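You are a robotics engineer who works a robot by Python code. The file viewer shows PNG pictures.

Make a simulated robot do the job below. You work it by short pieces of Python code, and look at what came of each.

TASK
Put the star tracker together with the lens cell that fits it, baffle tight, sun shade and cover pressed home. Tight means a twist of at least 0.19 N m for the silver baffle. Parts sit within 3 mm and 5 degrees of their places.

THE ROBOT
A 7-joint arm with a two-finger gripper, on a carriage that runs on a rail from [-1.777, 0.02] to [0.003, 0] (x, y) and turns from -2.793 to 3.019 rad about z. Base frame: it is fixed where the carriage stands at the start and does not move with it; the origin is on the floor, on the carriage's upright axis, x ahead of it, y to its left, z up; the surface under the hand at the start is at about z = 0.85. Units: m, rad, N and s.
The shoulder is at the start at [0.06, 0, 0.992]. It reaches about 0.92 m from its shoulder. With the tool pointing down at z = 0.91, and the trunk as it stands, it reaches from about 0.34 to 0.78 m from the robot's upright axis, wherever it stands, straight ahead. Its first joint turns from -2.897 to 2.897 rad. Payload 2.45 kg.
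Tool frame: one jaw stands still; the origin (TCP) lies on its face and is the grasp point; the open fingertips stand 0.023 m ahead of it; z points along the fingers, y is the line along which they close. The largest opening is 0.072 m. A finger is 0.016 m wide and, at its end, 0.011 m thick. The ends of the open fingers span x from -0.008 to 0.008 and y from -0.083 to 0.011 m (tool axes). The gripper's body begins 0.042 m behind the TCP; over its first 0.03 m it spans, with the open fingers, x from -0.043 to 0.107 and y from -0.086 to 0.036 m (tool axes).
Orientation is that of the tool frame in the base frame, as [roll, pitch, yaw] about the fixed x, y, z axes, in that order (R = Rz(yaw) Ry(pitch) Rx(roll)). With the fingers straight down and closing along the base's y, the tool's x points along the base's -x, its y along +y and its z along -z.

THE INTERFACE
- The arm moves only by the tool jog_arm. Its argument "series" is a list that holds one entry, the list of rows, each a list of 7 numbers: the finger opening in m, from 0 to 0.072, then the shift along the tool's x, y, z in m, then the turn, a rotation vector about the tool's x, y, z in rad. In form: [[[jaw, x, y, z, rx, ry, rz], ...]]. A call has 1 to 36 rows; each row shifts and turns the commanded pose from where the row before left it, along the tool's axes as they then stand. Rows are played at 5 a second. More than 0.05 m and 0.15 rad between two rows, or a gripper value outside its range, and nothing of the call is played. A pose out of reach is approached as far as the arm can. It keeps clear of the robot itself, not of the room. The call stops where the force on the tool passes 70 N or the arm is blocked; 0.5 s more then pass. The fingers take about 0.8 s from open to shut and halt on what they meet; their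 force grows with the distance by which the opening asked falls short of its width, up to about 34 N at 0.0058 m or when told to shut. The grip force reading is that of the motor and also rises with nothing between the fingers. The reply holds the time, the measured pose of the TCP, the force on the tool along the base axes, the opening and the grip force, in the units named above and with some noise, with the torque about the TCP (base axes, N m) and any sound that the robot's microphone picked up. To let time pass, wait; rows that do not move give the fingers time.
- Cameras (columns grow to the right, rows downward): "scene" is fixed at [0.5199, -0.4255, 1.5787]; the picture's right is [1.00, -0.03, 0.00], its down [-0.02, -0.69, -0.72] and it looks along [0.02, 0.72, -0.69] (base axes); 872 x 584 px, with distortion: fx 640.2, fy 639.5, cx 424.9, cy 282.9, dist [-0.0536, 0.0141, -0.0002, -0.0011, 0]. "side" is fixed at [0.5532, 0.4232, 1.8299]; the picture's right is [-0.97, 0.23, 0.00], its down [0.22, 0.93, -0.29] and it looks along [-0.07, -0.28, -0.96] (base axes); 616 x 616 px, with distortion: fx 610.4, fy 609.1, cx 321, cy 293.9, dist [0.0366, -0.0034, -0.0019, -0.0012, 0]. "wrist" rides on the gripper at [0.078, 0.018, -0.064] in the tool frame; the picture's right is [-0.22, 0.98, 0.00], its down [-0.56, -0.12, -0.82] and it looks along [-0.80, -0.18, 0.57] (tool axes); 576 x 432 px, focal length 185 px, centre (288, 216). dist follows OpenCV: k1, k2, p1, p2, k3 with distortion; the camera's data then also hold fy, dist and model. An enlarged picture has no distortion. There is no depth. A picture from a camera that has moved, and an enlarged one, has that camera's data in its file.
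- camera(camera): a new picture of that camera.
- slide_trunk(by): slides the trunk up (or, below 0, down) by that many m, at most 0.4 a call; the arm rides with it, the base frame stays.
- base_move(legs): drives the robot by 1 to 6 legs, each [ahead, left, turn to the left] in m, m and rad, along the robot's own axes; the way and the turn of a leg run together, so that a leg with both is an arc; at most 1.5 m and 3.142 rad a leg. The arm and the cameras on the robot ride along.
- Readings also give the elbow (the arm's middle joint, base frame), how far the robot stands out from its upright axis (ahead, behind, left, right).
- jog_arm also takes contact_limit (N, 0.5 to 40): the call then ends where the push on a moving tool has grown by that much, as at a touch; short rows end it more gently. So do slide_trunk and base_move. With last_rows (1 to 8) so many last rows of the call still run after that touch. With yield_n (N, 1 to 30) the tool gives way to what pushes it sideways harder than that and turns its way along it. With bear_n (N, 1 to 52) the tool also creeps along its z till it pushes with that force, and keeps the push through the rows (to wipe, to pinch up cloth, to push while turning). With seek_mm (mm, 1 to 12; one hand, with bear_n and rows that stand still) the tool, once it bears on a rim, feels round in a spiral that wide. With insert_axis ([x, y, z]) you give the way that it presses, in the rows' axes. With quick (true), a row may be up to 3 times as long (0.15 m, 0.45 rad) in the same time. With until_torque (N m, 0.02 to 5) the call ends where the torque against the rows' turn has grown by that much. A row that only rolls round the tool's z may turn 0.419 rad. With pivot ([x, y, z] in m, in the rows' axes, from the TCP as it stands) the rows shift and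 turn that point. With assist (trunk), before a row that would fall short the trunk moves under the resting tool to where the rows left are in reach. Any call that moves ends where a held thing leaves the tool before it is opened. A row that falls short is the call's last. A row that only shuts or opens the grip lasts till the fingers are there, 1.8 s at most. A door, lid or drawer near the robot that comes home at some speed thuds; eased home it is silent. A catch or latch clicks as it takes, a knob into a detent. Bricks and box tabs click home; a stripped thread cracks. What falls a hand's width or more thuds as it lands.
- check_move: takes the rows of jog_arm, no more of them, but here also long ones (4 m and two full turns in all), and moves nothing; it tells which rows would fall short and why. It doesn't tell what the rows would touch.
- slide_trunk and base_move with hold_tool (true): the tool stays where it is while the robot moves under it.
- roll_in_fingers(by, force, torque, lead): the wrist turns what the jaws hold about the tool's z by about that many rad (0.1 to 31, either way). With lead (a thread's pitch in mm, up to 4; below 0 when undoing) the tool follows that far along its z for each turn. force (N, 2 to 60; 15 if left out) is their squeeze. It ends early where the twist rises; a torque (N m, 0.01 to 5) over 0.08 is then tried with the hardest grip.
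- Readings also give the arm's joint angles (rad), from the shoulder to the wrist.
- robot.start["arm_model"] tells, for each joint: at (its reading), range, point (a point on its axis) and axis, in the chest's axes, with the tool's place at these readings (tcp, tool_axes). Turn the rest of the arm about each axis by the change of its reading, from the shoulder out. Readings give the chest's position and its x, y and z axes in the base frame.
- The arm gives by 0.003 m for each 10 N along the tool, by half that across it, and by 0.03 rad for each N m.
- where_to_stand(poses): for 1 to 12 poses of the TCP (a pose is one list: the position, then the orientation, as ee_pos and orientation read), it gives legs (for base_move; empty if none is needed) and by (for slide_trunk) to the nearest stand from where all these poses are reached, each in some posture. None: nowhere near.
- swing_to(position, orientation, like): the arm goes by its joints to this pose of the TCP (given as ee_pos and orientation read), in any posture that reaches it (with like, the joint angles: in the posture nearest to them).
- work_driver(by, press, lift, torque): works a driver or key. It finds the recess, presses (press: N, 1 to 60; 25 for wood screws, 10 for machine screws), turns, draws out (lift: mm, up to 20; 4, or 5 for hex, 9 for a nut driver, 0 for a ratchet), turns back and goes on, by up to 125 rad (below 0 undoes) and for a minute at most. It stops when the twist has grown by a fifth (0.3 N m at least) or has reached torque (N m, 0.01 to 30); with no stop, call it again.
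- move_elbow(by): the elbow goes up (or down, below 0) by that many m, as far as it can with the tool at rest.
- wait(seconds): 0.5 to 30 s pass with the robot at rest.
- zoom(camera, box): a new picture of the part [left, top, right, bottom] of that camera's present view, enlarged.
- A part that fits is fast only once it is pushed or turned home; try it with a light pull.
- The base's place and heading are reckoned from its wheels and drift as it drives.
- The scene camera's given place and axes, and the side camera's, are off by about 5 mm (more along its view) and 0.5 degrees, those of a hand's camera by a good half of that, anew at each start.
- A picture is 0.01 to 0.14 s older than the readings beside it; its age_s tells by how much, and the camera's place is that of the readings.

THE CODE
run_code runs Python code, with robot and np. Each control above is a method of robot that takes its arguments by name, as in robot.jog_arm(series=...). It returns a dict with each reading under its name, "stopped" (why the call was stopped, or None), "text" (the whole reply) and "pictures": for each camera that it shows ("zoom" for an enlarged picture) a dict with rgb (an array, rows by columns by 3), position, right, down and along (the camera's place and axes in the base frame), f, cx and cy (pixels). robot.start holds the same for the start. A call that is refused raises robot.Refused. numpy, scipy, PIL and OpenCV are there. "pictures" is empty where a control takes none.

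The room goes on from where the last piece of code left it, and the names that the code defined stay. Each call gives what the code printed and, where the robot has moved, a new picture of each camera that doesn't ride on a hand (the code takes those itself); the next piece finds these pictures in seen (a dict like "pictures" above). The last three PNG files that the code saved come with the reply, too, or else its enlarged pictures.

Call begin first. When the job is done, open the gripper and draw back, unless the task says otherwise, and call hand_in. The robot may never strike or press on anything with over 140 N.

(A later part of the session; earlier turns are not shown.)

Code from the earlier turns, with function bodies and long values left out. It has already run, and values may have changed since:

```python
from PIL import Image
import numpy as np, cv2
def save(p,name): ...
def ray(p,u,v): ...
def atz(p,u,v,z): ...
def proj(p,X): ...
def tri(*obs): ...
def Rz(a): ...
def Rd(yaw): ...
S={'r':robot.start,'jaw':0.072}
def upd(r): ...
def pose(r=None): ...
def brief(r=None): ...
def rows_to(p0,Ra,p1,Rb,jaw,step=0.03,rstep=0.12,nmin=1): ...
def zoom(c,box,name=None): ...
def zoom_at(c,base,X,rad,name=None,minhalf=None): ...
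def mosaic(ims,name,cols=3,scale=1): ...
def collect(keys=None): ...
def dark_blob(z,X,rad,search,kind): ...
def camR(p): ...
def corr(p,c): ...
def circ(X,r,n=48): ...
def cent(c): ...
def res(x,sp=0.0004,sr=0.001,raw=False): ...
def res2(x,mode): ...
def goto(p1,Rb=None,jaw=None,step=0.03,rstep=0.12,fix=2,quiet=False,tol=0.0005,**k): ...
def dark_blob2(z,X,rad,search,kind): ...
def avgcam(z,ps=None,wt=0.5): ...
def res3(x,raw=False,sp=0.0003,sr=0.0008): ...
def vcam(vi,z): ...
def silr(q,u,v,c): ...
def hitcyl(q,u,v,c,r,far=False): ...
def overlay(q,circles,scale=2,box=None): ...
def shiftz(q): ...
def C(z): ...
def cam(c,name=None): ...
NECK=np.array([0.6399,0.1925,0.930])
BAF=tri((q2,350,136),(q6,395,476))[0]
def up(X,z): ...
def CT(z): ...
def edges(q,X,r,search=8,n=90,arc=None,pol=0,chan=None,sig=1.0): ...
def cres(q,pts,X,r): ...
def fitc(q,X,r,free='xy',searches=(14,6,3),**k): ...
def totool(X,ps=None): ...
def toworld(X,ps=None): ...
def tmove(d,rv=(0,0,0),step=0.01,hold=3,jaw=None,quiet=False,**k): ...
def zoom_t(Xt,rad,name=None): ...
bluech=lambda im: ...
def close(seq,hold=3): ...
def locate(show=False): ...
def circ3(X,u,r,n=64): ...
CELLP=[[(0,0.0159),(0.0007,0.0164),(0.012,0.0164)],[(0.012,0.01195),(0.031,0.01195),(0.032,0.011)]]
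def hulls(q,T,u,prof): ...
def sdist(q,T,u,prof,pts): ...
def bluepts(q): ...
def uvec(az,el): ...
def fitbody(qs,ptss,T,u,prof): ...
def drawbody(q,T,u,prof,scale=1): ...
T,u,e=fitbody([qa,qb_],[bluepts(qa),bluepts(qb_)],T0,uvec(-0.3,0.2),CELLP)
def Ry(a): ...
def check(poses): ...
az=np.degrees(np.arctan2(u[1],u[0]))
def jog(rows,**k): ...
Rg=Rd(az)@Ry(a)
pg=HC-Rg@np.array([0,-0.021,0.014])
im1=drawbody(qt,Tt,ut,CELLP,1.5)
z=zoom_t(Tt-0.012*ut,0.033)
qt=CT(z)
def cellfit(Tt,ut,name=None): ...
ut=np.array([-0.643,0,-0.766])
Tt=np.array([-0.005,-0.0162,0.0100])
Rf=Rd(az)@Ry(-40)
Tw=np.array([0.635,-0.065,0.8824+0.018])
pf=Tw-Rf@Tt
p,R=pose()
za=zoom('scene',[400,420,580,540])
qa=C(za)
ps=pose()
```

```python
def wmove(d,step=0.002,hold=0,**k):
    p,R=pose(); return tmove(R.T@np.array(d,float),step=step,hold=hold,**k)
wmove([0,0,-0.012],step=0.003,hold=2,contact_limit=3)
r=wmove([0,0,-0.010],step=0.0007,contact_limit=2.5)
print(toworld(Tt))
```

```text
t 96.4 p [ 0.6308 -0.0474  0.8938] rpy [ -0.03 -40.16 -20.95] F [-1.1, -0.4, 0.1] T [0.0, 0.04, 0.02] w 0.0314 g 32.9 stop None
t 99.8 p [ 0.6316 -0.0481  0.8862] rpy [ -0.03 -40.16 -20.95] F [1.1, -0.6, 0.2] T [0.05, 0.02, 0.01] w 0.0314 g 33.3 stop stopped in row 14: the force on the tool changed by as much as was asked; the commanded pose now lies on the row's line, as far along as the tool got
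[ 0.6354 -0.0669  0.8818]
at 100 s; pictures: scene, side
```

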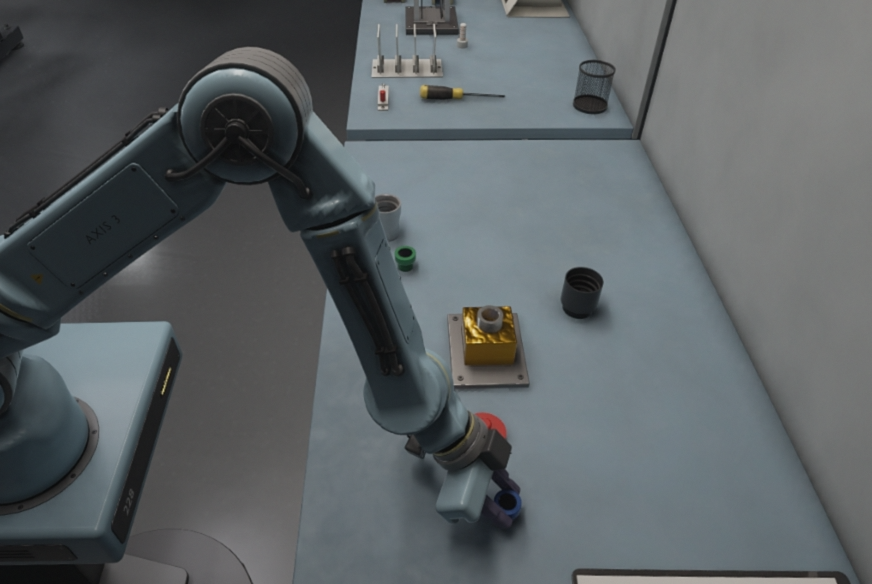

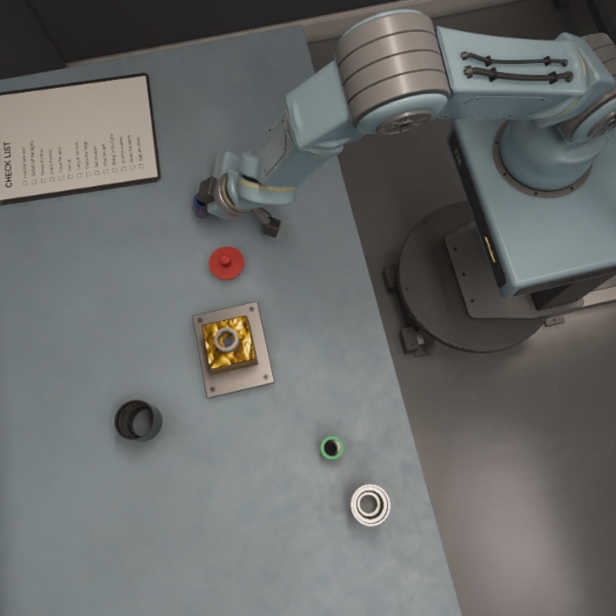

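```python
BLUE=toworld(Tt); BLUE[2]=0.8824
close([0.028,0.033,0.038,0.044,0.05],hold=2)
tmove([0,0.004,0],hold=2)
p,R=pose(); goto(p+[0,0,0.04],Rf,step=0.008,fix=0)
goto([BLUE[0],BLUE[1]+0.0205,1.03],Rd(0),fix=0)
upd(robot.slide_trunk(by=-0.09)); brief()
goto([BLUE[0],BLUE[1]+0.0205,0.93],Rd(0),fix=1)
Xt=totool(BLUE); z=zoom_t(Xt,0.033); qt=CT(z); f=fitc(qt,Xt,0.011,'xy',searches=(25,10,4),pol=1,chan=bluech); print(Xt,f)
Image.fromarray(overlay(qt,[(f[0][:3],0.0164),(f[0][:3],f[0][3]),(f[0][:3]+[0,0,0.012],0.0164)],2)).save('z1.png')
```

```text
t 101.7 p [ 0.6316 -0.0482  0.8861] rpy [  0.32 -40.05 -21.23] F [0.9, 0.3, -0.2] T [-0.01, 0.02, 0.02] w 0.0496 g 0.1 stop None
t 102.4 p [ 0.6327 -0.0446  0.8864] rpy [  0.32 -40.05 -21.23] F [0.7, 0.1, -0.7] T [0.01, -0.02, 0.01] w 0.0496 g 0.0 stop None
t 104.3 p [ 0.6335 -0.0436  0.9278] rpy [  0.09 -39.42 -21.58] F [-0.1, 0.1, 0.0] T [0.01, 0.02, -0.01] w 0.0496 g 0.1 stop None
t 106.4 p [ 0.634  -0.0457  1.0308] rpy [-0.26  0.06  0.09] F [0.8, 0.0, -0.6] T [0.0, -0.01, -0.02] w 0.0496 g 0.0 stop None
t 108.1 p [ 0.6318 -0.0461  0.9418] rpy [-0.26  0.06  0.09] F [-0.8, 0.1, -0.2] T [-0.02, 0.04, -0.02] w 0.0496 g 0.0 stop None
t 109.8 p [ 0.6361 -0.0465  0.9313] rpy [-0.26 -0.11 -0.09] F [0.4, 0.5, 0.1] T [-0.02, 0.02, 0.0] w 0.0496 g 0.0 stop None
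[ 0.0008 -0.0202  0.049 ] (array([-0.0009, -0.0212,  0.049 ,  0.011 ]), np.float64(0.4673058385198469), 90)
at 110 s; pictures: scene, side, z1.png
```

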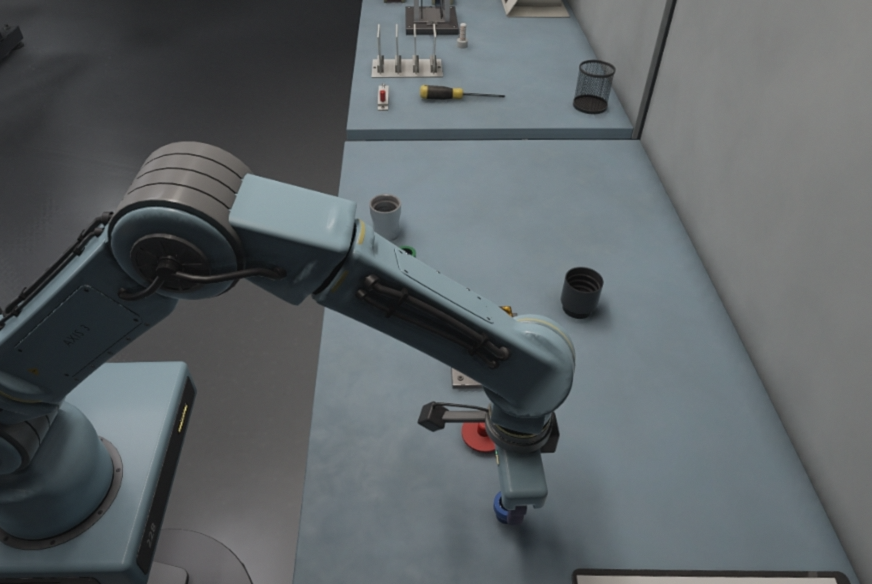

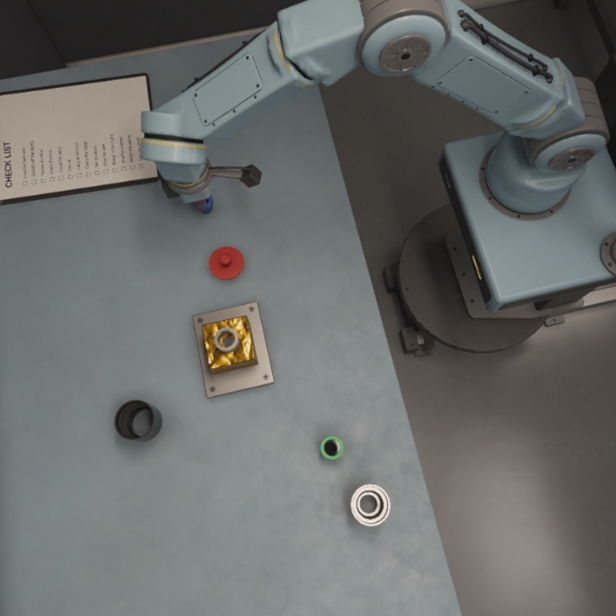

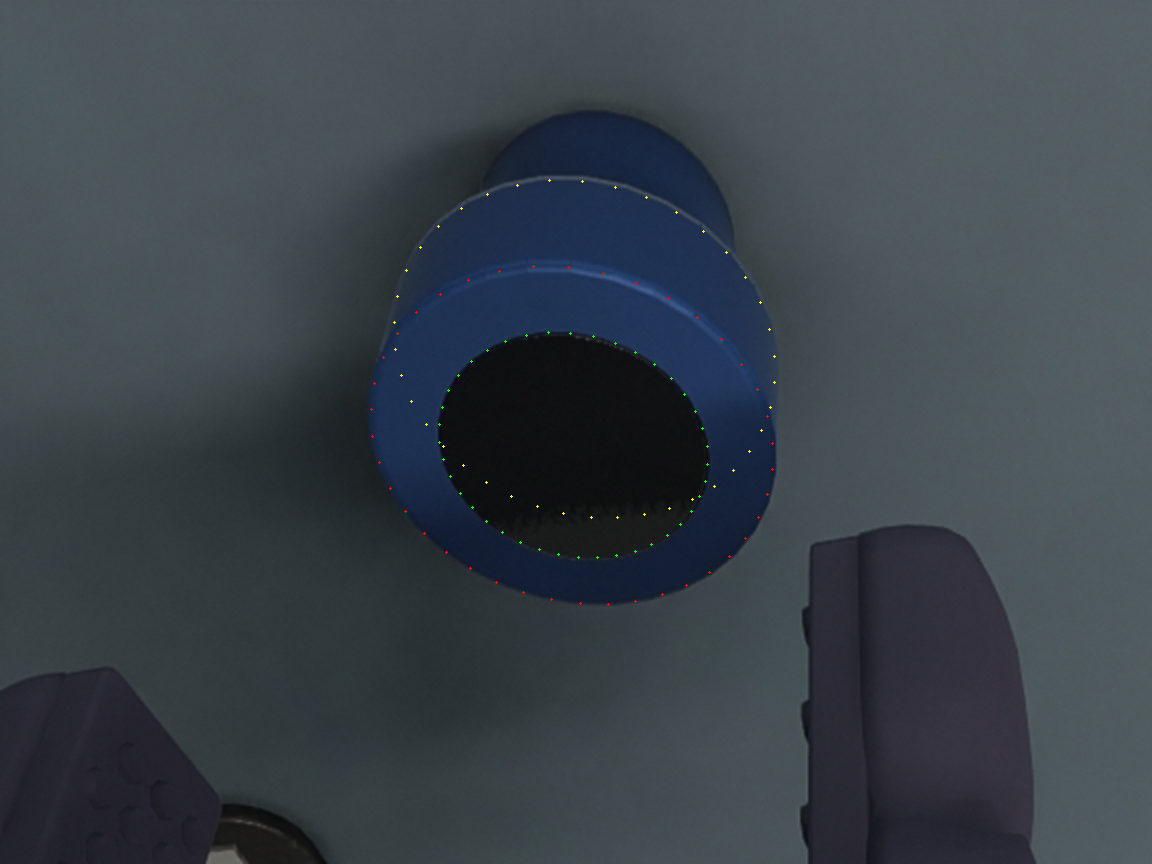

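```python
def lensfit(X0,name=None,arc=None,s=(20,8,3)):
    z=zoom_t(X0,0.03); qt=CT(z); f=fitc(qt,X0,0.011,'xyz',searches=s,pol=1,chan=bluech,arc=arc); print('lens',f)
    X=f[0][:3]
    if name: Image.fromarray(overlay(qt,[(X,0.0164),(X,0.011),(X+[0,0,0.012],0.0164),(X+[0,0,0.031],0.01195)],1.5)).save(name)
    return X
tmove([-0.0005,-0.0015,0.0355],contact_limit=4)
X=lensfit(np.array([0,-0.0197,0.013]))
tmove([X[0],X[1]+0.0168,X[2]-0.0124])
X=lensfit(np.array([0,-0.0168,0.0124]))
close([0.044,0.040,0.036,0.032,0.028,0.0])
tmove([0,0,-0.012],step=0.004)
CELL=lensfit(np.array([0,-0.0162,0.0124]),'z1.png',arc=[(130,50)])
```

```text
t 112.0 p [ 0.6364 -0.0465  0.8952] rpy [-0.26 -0.11 -0.09] F [0.0, -0.1, -0.7] T [0.01, 0.01, 0.0] w 0.0496 g 0.1 stop None
lens (array([-0.0007, -0.02  ,  0.0133,  0.011 ]), np.float64(0.23926524169446797), 90)
t 112.9 p [ 0.6361 -0.0517  0.8941] rpy [-0.26 -0.11 -0.03] F [-0.6, 0.6, 0.1] T [-0.01, 0.05, -0.04] w 0.0496 g 0.1 stop None
lens (array([ 0.0003, -0.0167,  0.0118,  0.011 ]), np.float64(0.24508929522080253), 90)
t 115.3 p [ 0.6361 -0.0518  0.8942] rpy [-0.44 -0.11  0.15] F [0.0, -0.5, -0.6] T [0.01, 0.0, 0.02] w 0.0311 g 33.2 stop None
t 116.6 p [ 0.636  -0.0511  0.904 ] rpy [-0.32 -0.06  0.09] F [0.1, 1.0, -1.3] T [-0.01, -0.05, -0.04] w 0.0311 g 32.6 stop None
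lens (array([ 0.0002, -0.0161,  0.012 ,  0.011 ]), np.float64(0.25112426467528165), 70)
at 117 s; pictures: scene, side, z1.png
```

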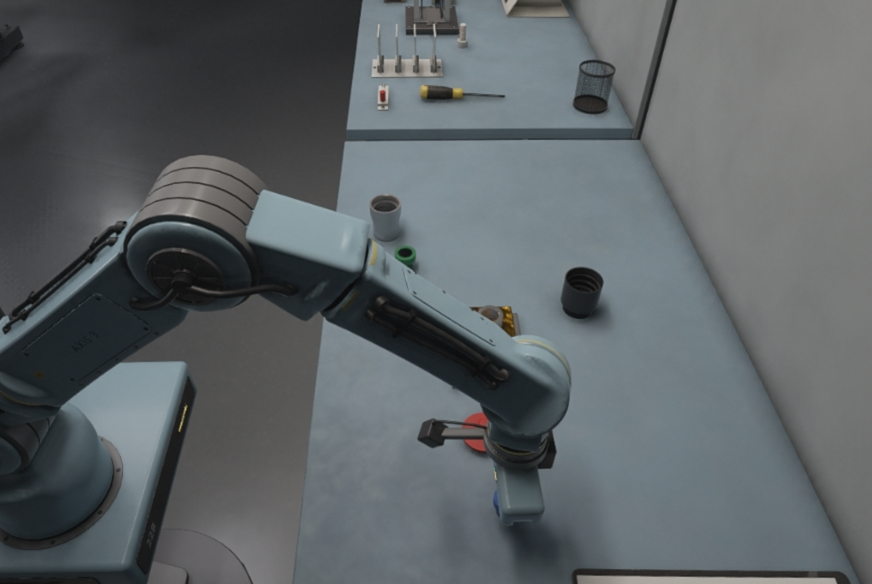

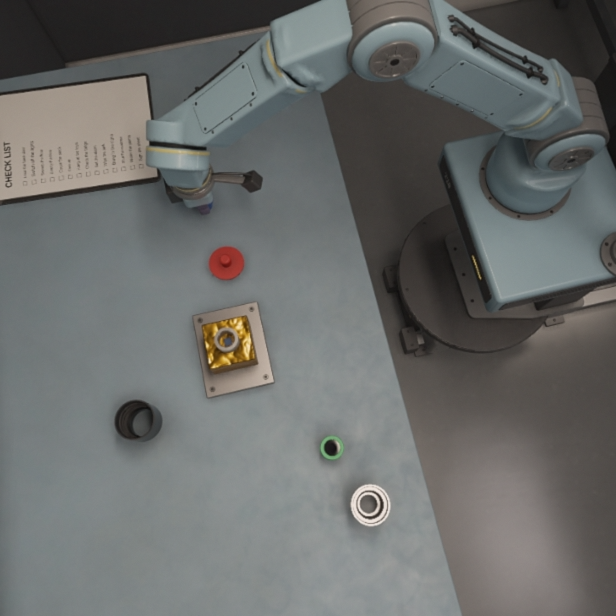

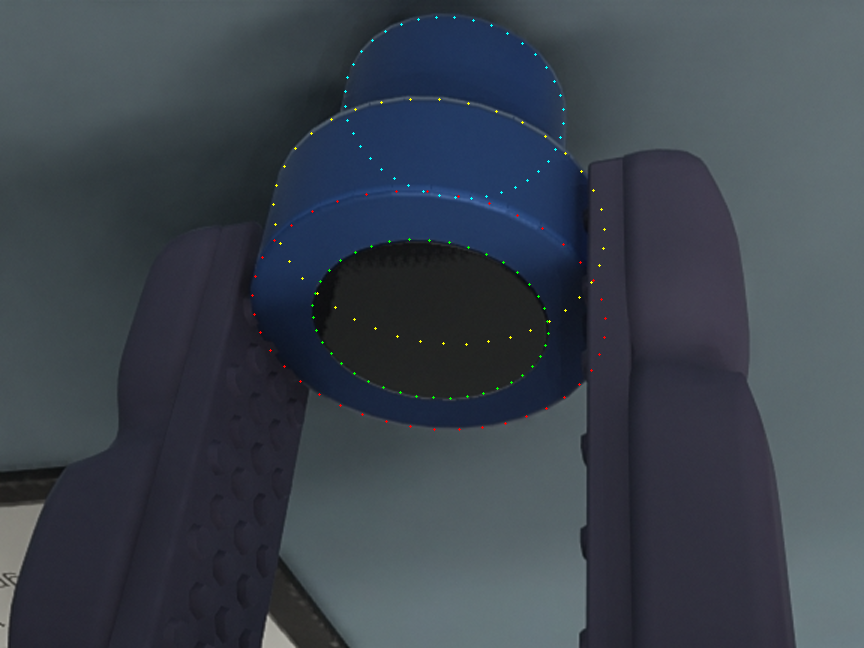

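```python
goto([0.685,-0.03,0.908],Rd(0),step=0.008,fix=0)
goto([0.685,0.09,0.908],Rd(0),step=0.008,fix=0)
X=lensfit(CELL,arc=[(130,50)],s=(8,3))
assert np.linalg.norm(X-CELL)<0.001
goto([0.675,0.11,0.985],Rd(0),step=0.008,fix=0)
goto([0.640,0.1925+0.0161,0.985],Rd(0),step=0.008,fix=0)
X=lensfit(CELL,arc=[(130,50)],s=(8,3))
def neckfit(name=None,extra=[]):
    ps=locate(); Nt=totool(NECK,ps); 
    z=zoom_t(Nt-[0,0,0.008],0.03); qt=CT(z)
    fn=fitc(qt,Nt,0.018,'xy',arc=[(270,90)],searches=(8,4)); print('neck',Nt,fn,'tilt',ps[1].T@[0,0,-1])
    if name: Image.fromarray(overlay(qt,[(Nt,0.018),(Nt,0.0136)]+extra,2)).save(name)
    return Nt
Nt=neckfit('z1.png',[(CELL+[0,0,0.012],0.0164),(CELL+[0,0,0.031],0.0119)])
```

```text
t 118.7 p [ 0.6842 -0.0309  0.9089] rpy [ 0.09 -0.17  0.15] F [0.4, -0.2, 0.2] T [0.02, -0.02, -0.01] w 0.0311 g 33.2 stop None
t 122.6 p [0.6862 0.0915 0.907 ] rpy [ 0.09 -0.17  0.15] F [-0.1, -0.1, -0.2] T [0.03, -0.01, -0.01] w 0.0311 g 32.6 stop None
lens (array([ 0.0002, -0.0161,  0.012 ,  0.011 ]), np.float64(0.25053264632325506), 70)
t 125.5 p [0.6779 0.1112 0.987 ] rpy [ 0.09  0.29 -0.44] F [0.7, 0.7, -1.5] T [0.0, 0.02, 0.01] w 0.0311 g 33.1 stop None
t 129.0 p [0.6374 0.2075 0.9824] rpy [-0.32 -0.23 -0.03] F [-0.4, 0.1, 0.4] T [0.05, -0.03, -0.01] w 0.0311 g 33.0 stop None
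lens (array([ 0.0001, -0.0161,  0.0121,  0.011 ]), np.float64(0.25289807911499695), 70)
locate ['s1', 's3', 's4'] d mm [-0.1454  0.2297  0.6577] mrad [-0.1397  0.2352  0.71  ] rms 0.047894534859662524
neck [-0.0024 -0.0149  0.0532] (array([-0.0026, -0.0152,  0.0532,  0.018 ]), np.float64(0.15293471910470452), 42) tilt [0.0038 0.0057 1.    ]
at 129 s; pictures: scene, side, z1.png
```

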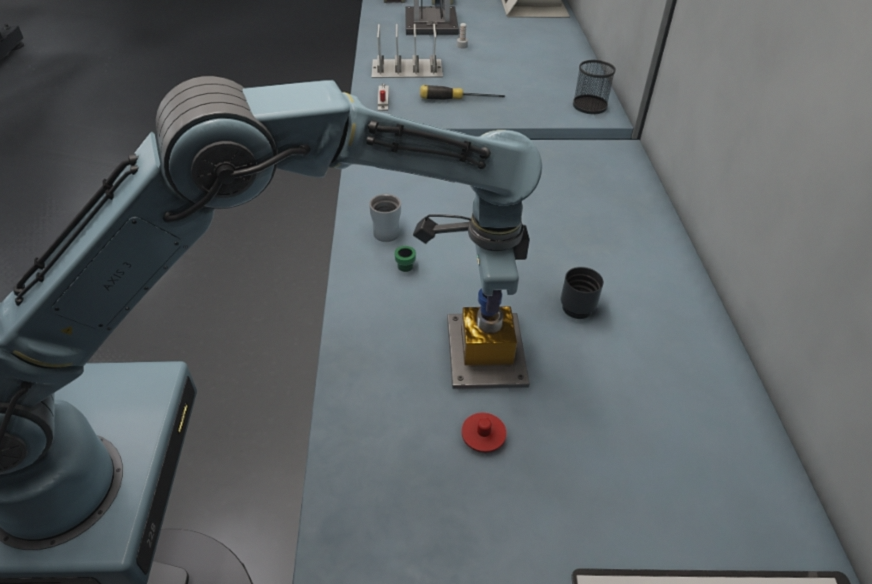

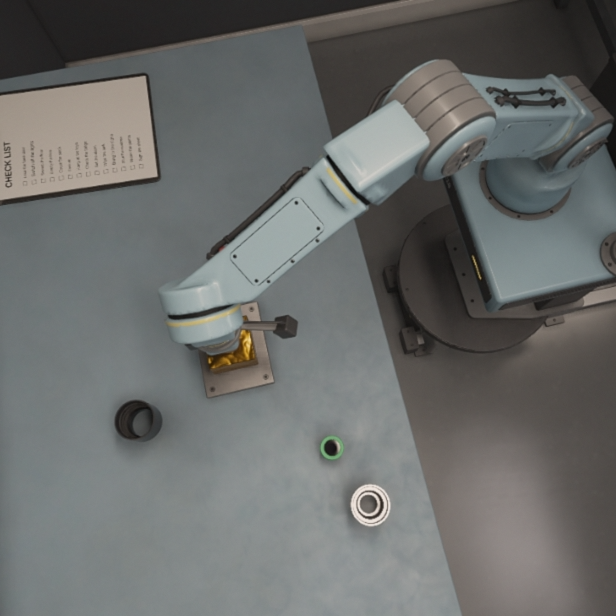

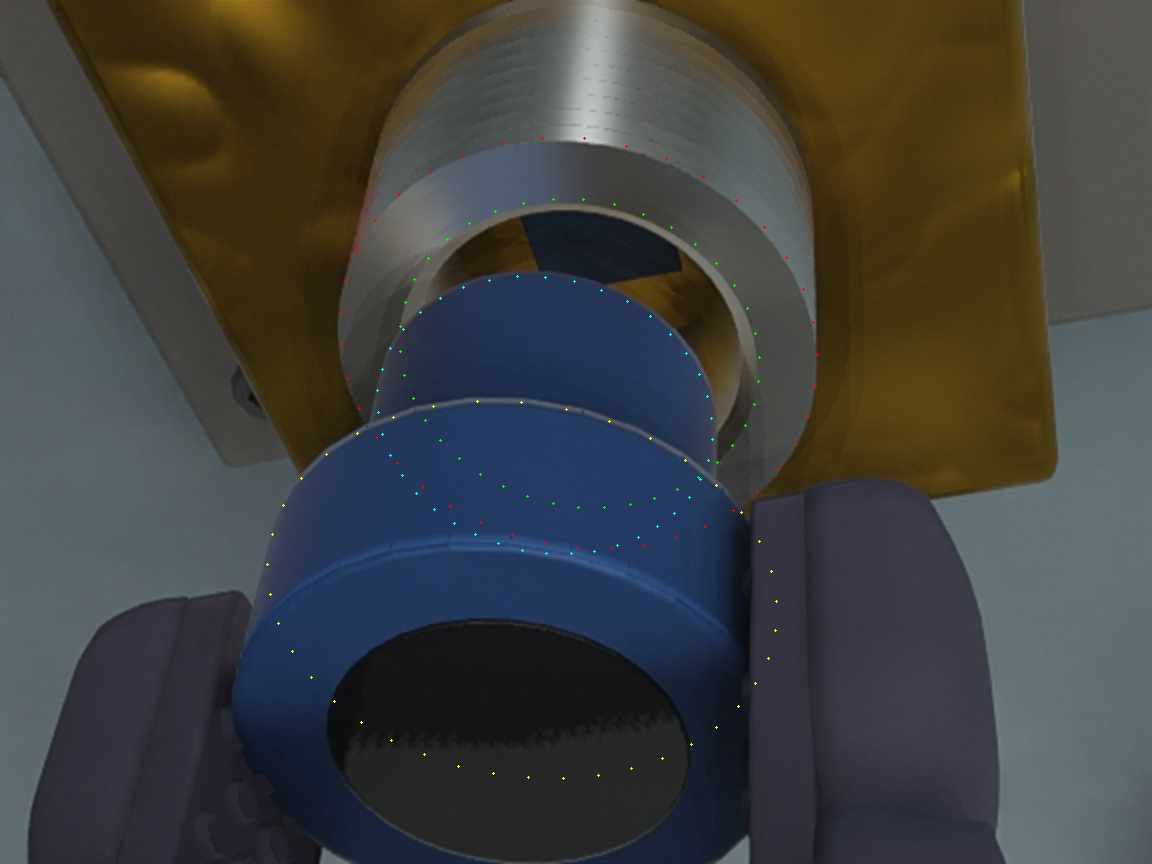

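```python
tmove([-0.0027,0.0013,0.006],rv=[-0.005,0.003,0],step=0.003)
Nt=neckfit('z1.png',[(CELL+[0,0,0.012],0.0164),(CELL+[0,0,0.031],0.0119)])
```

```text
t 130.3 p [0.6411 0.2083 0.9779] rpy [ 0.21 -0.11 -0.09] F [-0.1, 0.0, -0.7] T [0.03, -0.03, -0.02] w 0.0311 g 33.3 stop None
locate ['s1', 's3', 's4'] d mm [-0.4418  0.1504 -0.5872] mrad [ 0.0704 -0.0241  1.9702] rms 0.06518609669166851
neck [ 0.0009 -0.0161  0.0473] (array([ 0.0006, -0.0164,  0.0473,  0.018 ]), np.float64(0.3011435884638177), 43) tilt [ 0.002  -0.0037  1.    ]
at 130 s; pictures: scene, side, z1.png
```

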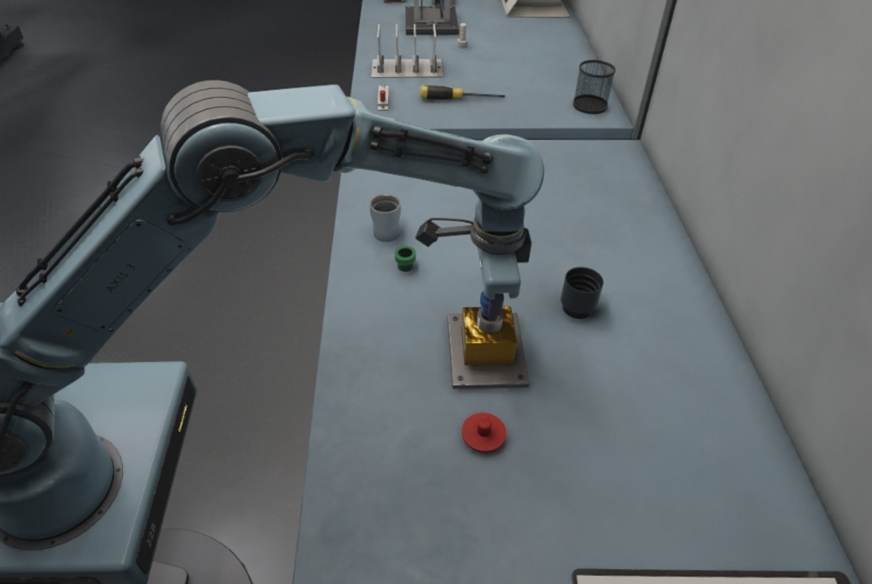

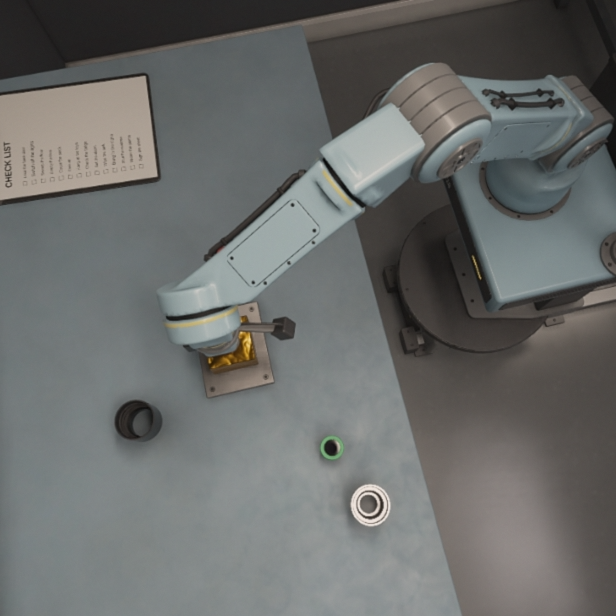

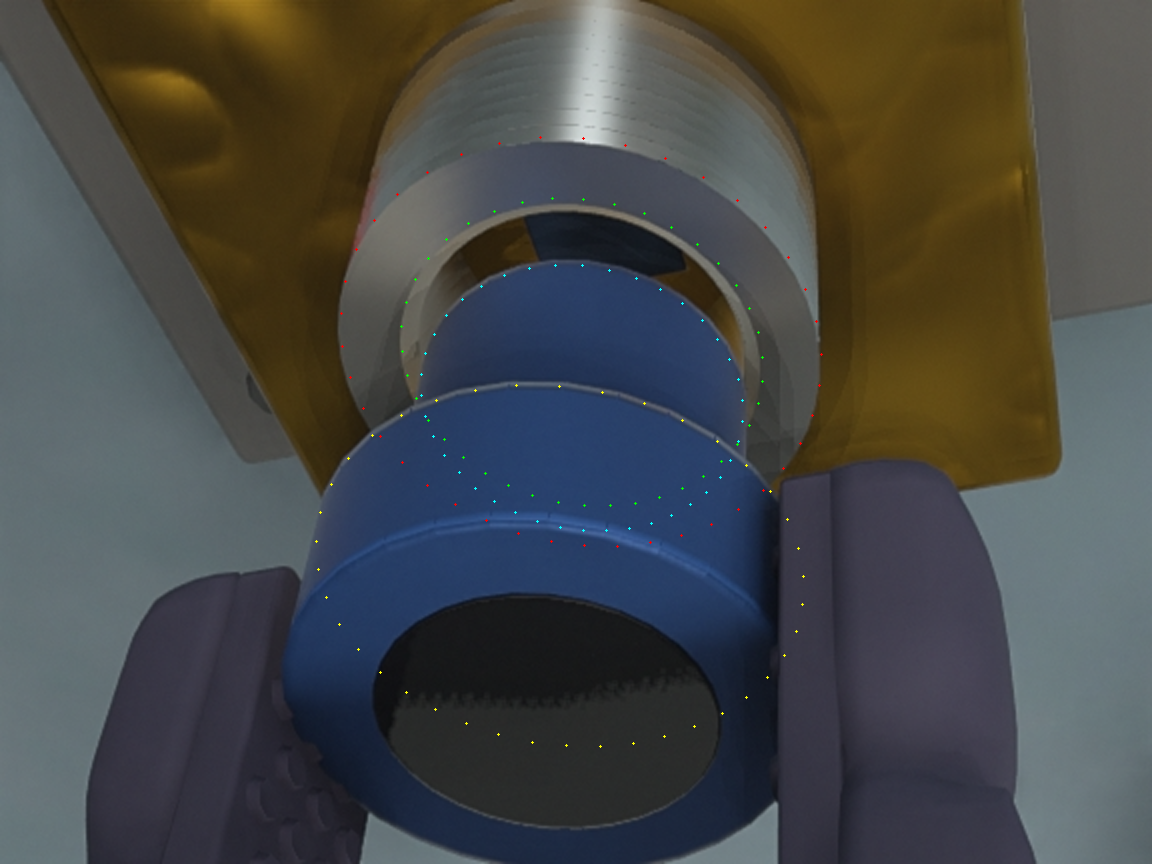

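```python
tmove([0.0003,-0.0001,0.008],step=0.001,hold=2,contact_limit=5)
if not S['r']['stopped']:
    tmove([0,0,0.010],step=0.001,hold=2,contact_limit=5)
ps=locate(); Nt=totool(NECK,ps); print(Nt)
X=lensfit(CELL,'z1.png',arc=[(130,50)],s=(8,3))
```

```text
t 132.7 p [0.6401 0.2088 0.9689] rpy [ 0.21 -0.11 -0.09] F [0.1, 0.2, -0.9] T [-0.02, -0.02, 0.0] w 0.0311 g 32.9 stop None
t 135.5 p [0.6413 0.2078 0.9584] rpy [ 0.21 -0.06 -0.09] F [-1.0, -0.6, -1.2] T [-0.02, 0.04, 0.0] w 0.0311 g 32.3 stop None
locate ['s1', 's3', 's4'] d mm [-0.3961  0.3587  0.7966] mrad [-0.7916  1.1087  1.8432] rms 0.09533181274443202
[ 0.001  -0.0157  0.0292]
lens (array([ 0.0001, -0.0161,  0.0121,  0.011 ]), np.float64(0.24550781271931763), 70)
at 136 s; pictures: scene, side, z1.png
```

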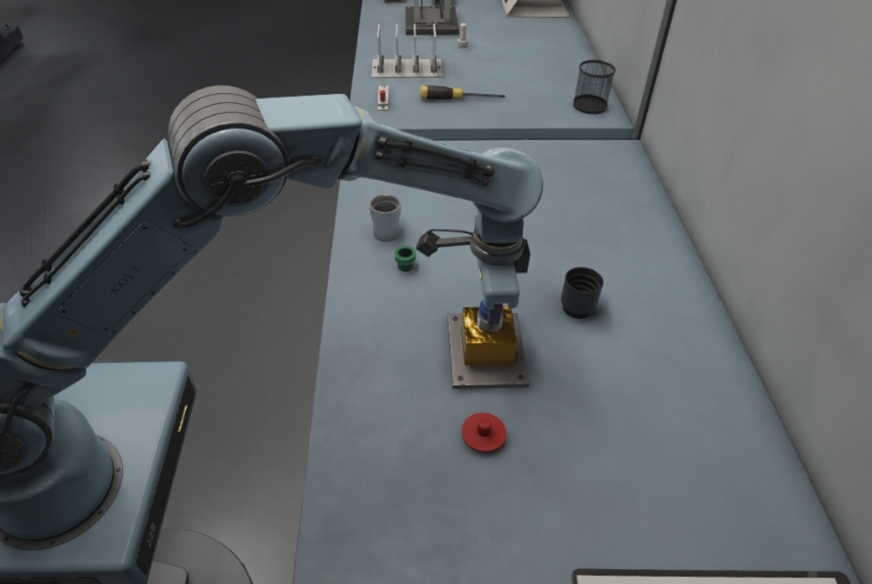

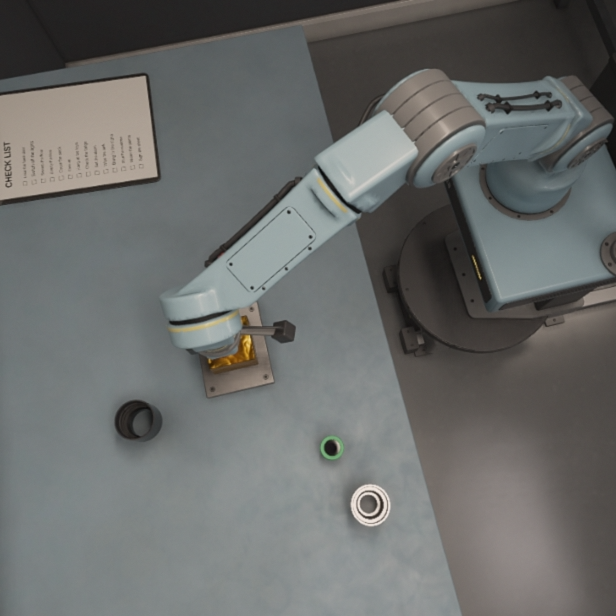

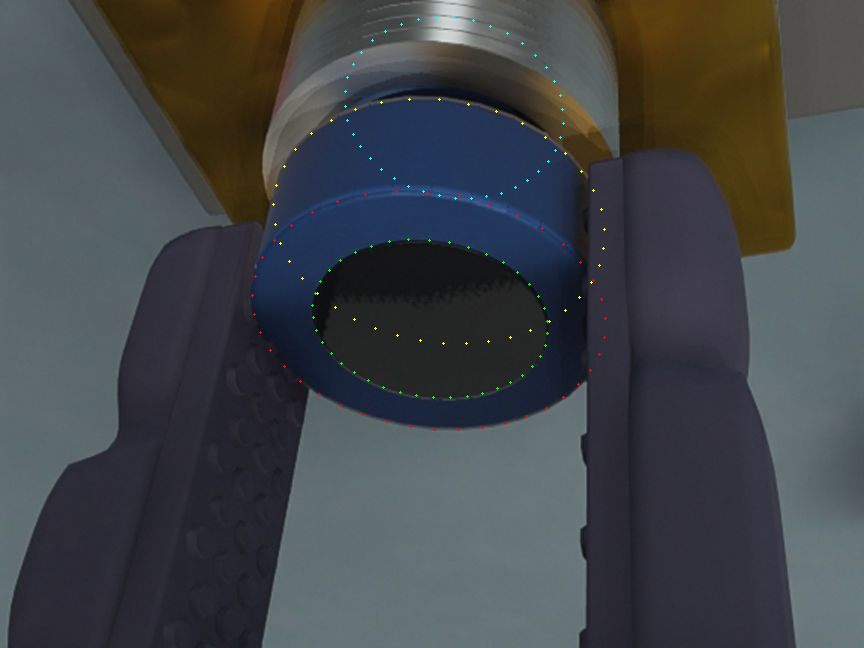

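```python
r=tmove([0.0003,0.0002,0.009],step=0.0006,hold=2,contact_limit=7); print(r['text'][-300:])
r=tmove([0,0,0.0015],step=0.0005,hold=3)
ps=locate(); Nt=totool(NECK,ps); print(Nt)
X=lensfit(CELL,'z1.png',arc=[(130,50)],s=(8,3)); print('top above neck',Nt-X)
```

```text
t 139.3 p [0.6406 0.2075 0.954 ] rpy [-0.26 -0.11  0.03] F [0.0, 0.3, 0.7] T [0.0, 0.01, -0.03] w 0.0311 g 33.4 stop stopped in row 17: the force on the tool changed by as much as was asked; the commanded pose now lies on the row's line, as far along as the tool got
002]
stands out: [0.693, 1.989, 0.268, 0.218]
chest position: [0.0004, 0.0002, 0.9969]
chest axes: [[1.0, 0.0, 0.0], [0.0, 1.0, 0.0], [0.0, 0.0, 1.0]]
stopped in row 17: the force on the tool changed by as much as was asked; the commanded pose now lies on the row's line, as far along as the tool got
t 140.6 p [0.6406 0.2075 0.954 ] rpy [-0.32 -0.23  0.03] F [-0.1, 0.6, 2.9] T [-0.01, 0.06, 0.01] w 0.0311 g 32.5 stop None
locate ['s1', 's3', 's4'] d mm [-0.1057  1.1275 -0.1002] mrad [0.6393 0.2131 0.1063] rms 0.060746956521654086
[ 0.0007 -0.016   0.024 ]
lens (array([ 0.0001, -0.0161,  0.0121,  0.011 ]), np.float64(0.247932564153599), 70)
top above neck [0.0005 0.0001 0.0119]
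at 141 s; pictures: scene, side, z1.png
```

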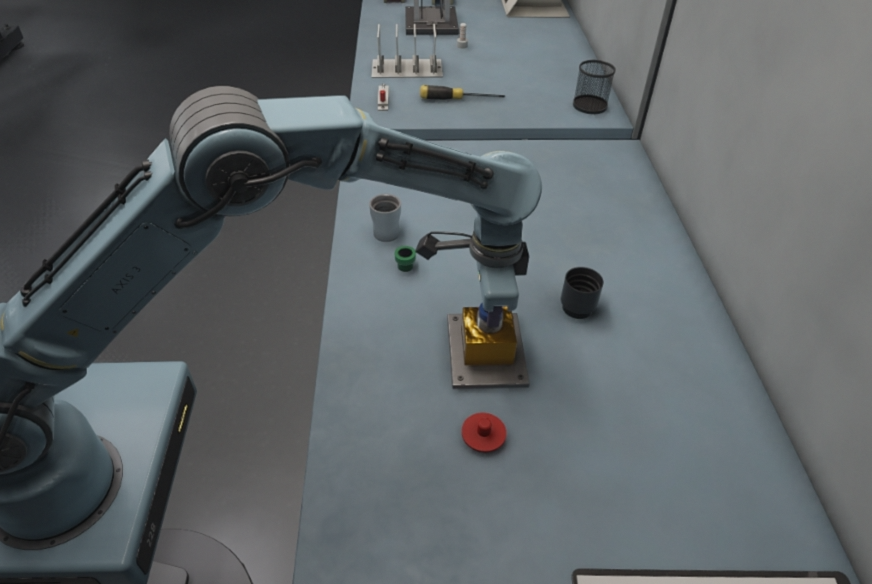

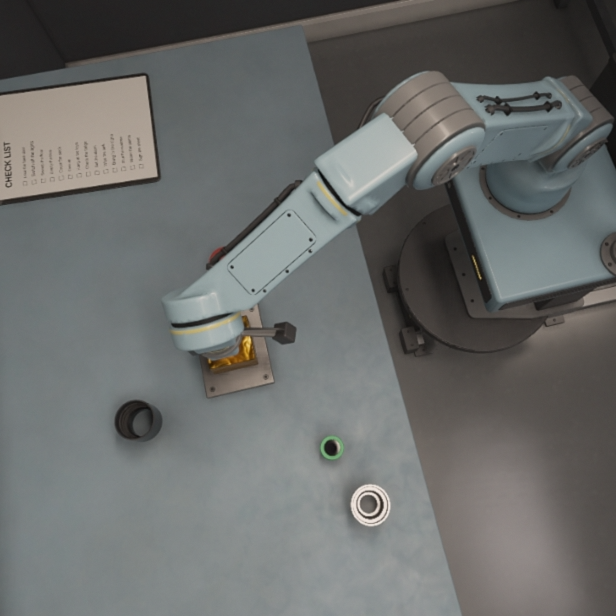

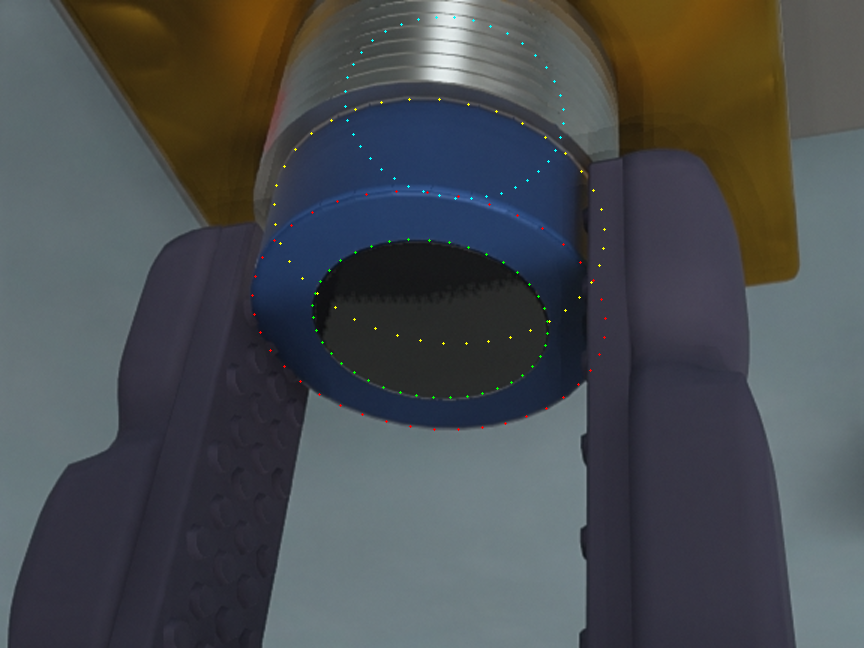

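```python
r=tmove([0,0,0.0025],step=0.0005,hold=3); 
r=tmove([0,0,-0.003],step=0.001,hold=2)
close([0.028,0.033,0.038,0.044,0.05],hold=2)
tmove([0,0.004,0],hold=1)
tmove([0,0,-0.05],step=0.01,hold=2)
ps=locate(); X=lensfit(totool(NECK+[0,0,0.012],ps),'z1.png'); print('cell top',toworld(X,ps))
Rb=Rd(45); 
goto(BAF+[0,0,0.075]-Rb@np.array([0,-0.034,0]),Rb,jaw=0.072,fix=0)
goto(BAF+[0,0,0.05]-Rb@np.array([0,-0.034,0]),Rb,fix=1); print(S['r']['joint angles'])
Xt=totool(BAF); z=zoom_t(Xt+[0,0,0.015],0.055); qt=CT(z)
Image.fromarray(overlay(qt,[(Xt,0.0274),(Xt,0.0252),(Xt+[0,0,0.068],0.0232)],2)).save('z2.png')
```

```text
t 142.3 p [0.6406 0.2075 0.954 ] rpy [-0.32 -0.23  0.03] F [1.6, 0.2, 8.9] T [-0.11, 0.08, 0.0] w 0.0311 g 33.2 stop None
t 143.4 p [0.6406 0.2075 0.954 ] rpy [-0.32 -0.23  0.03] F [0.8, 0.2, 2.5] T [-0.04, 0.01, -0.01] w 0.0311 g 33.4 stop None
t 145.6 p [0.6403 0.208  0.9528] rpy [-0.32 -0.11  0.03] F [-0.4, 0.1, 0.8] T [0.0, 0.02, 0.0] w 0.0499 g 0.0 stop None
t 146.2 p [0.6416 0.2134 0.9542] rpy [-0.32 -0.11  0.03] F [0.4, -0.1, -0.6] T [0.02, -0.05, -0.01] w 0.0499 g 0.0 stop None
t 147.7 p [0.6388 0.2138 1.005 ] rpy [-0.32 -0.11  0.03] F [-0.5, 0.4, -0.1] T [0.0, 0.0, 0.0] w 0.0499 g 0.1 stop None
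locate ['s1', 's3', 's4'] d mm [ 1.4138 -1.0765 -1.3015] mrad [-0.4692 -1.7053  0.32  ] rms 0.09545111209570063
lens (array([ 0.0005, -0.0203,  0.0617,  0.011 ]), np.float64(0.23601239738750024), 90)
cell top [0.64   0.192  0.9421]
t 150.8 p [0.4668 0.4973 0.9913] rpy [ 0.15 -0.34 44.95] F [-0.3, 0.1, 0.3] T [0.01, 0.02, 0.03] w 0.0717 g 0.1 stop None
t 152.6 p [0.4631 0.4995 0.9681] rpy [-0.21  0.11 45.01] F [-0.2, 0.2, -0.3] T [0.03, 0.0, -0.04] w 0.0717 g 0.0 stop None
[-0.799, 0.85, 0.19, 1.119, -0.559, 1.407, -0.201]
at 153 s; pictures: scene, side, z1.png, z2.png
```

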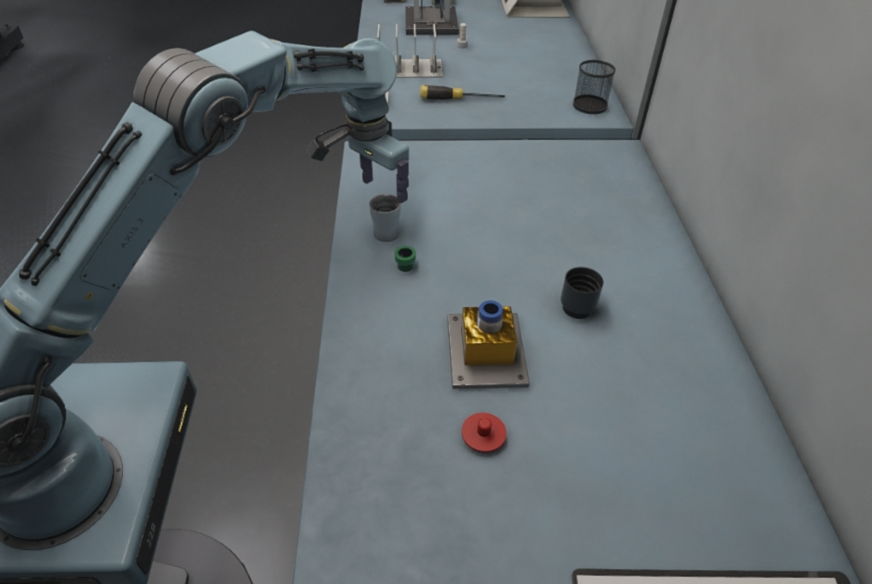

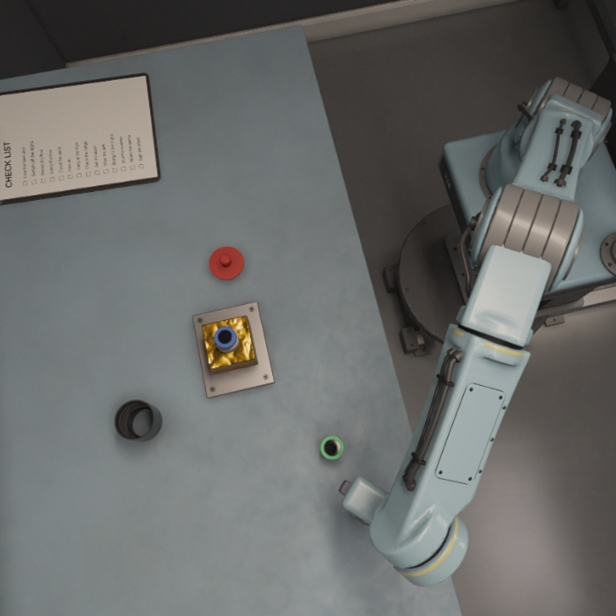

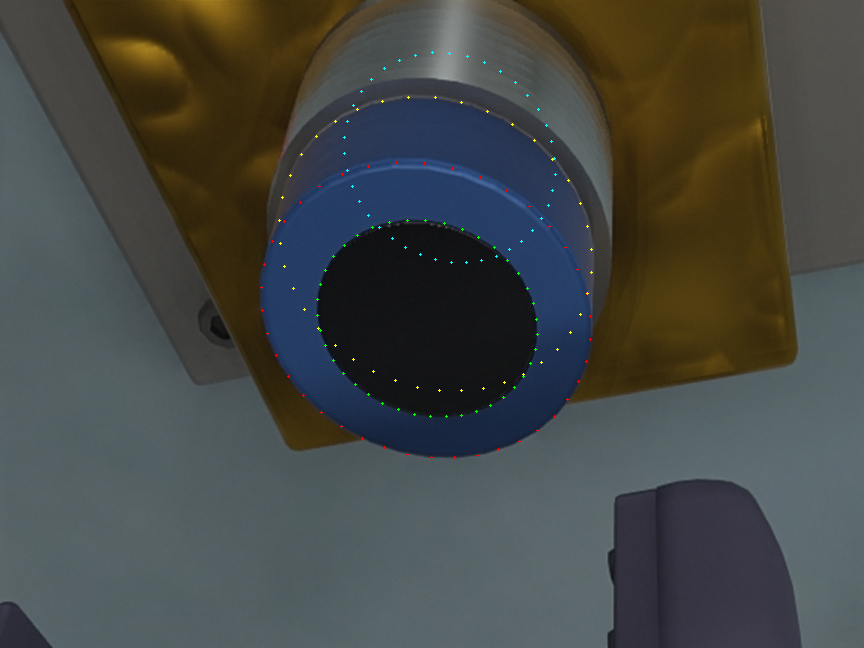

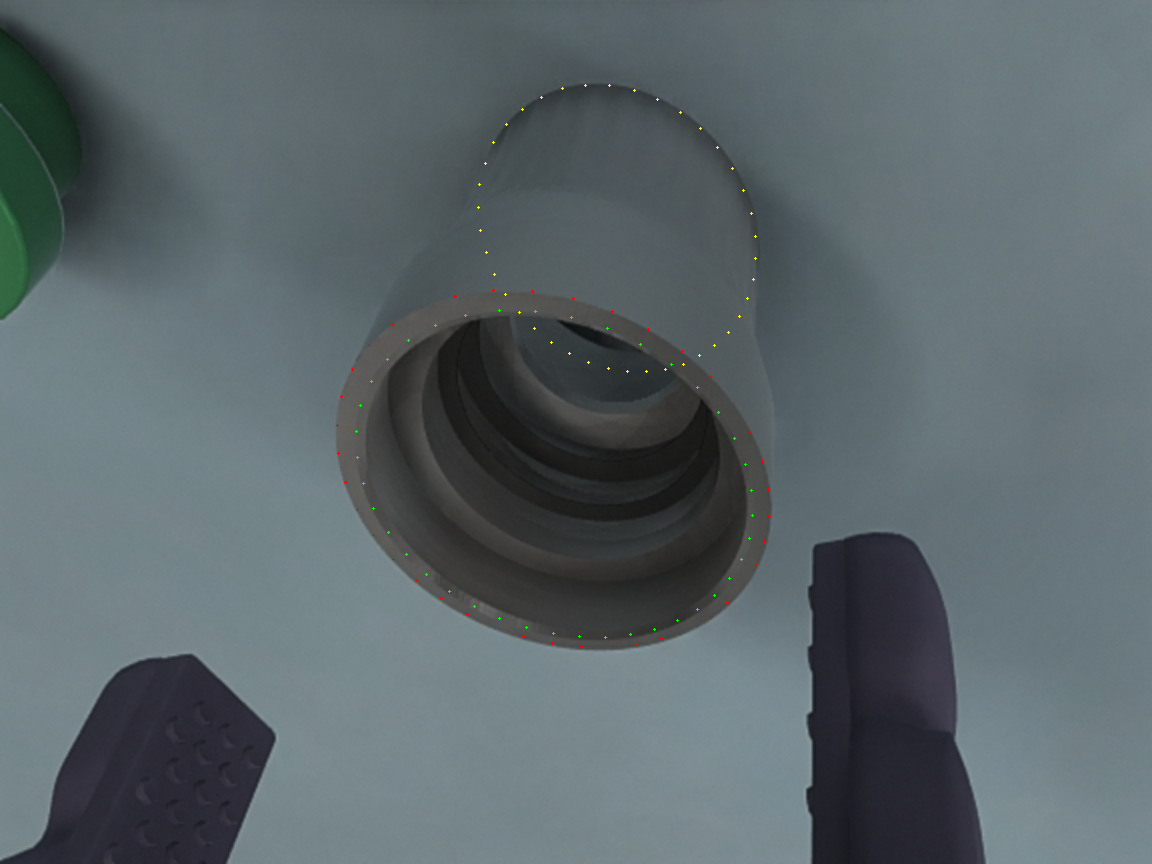

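```python
rb=lambda im:(im[...,0]-im[...,2])*2
def baffit(X0,name=None,arc=None,s=(14,6,3),free='xyz'):
    z=zoom_t(np.array(X0)+[0,0,0.018],0.05); qt=CT(z); f=fitc(qt,X0,0.0274,free,searches=s,pol=-1,chan=rb,arc=arc,sig=1.2); print('baffle',f)
    X=f[0][:3]
    if name: Image.fromarray(overlay(qt,[(X,f[0][3]),(X+[0,0,0.018],0.0274),(X+[0,0,0.068],0.0232)],2)).save(name)
    return X
X=baffit(Xt,free='xyr')
X=baffit(Xt)
tmove([X[0],X[1]+0.032,0.046],contact_limit=4)
X=baffit(np.array([0,-0.032,X[2]-0.046]),'z1.png',arc=[(120,60)])
```

```text
baffle (array([-0.0012, -0.0354,  0.0501,  0.0276]), np.float64(0.2420741493914057), 90)
baffle (array([-0.0005, -0.0349,  0.0491,  0.0274]), np.float64(0.23243786468490743), 90)
t 155.2 p [0.4654 0.497  0.922 ] rpy [-0.21  0.11 45.01] F [0.6, -0.2, 0.6] T [0.0, -0.01, 0.02] w 0.0717 g 0.0 stop None
baffle (array([-0.0007, -0.0322,  0.0029,  0.0274]), np.float64(0.2357008597056301), 76)
at 155 s; pictures: scene, side, z1.png
```

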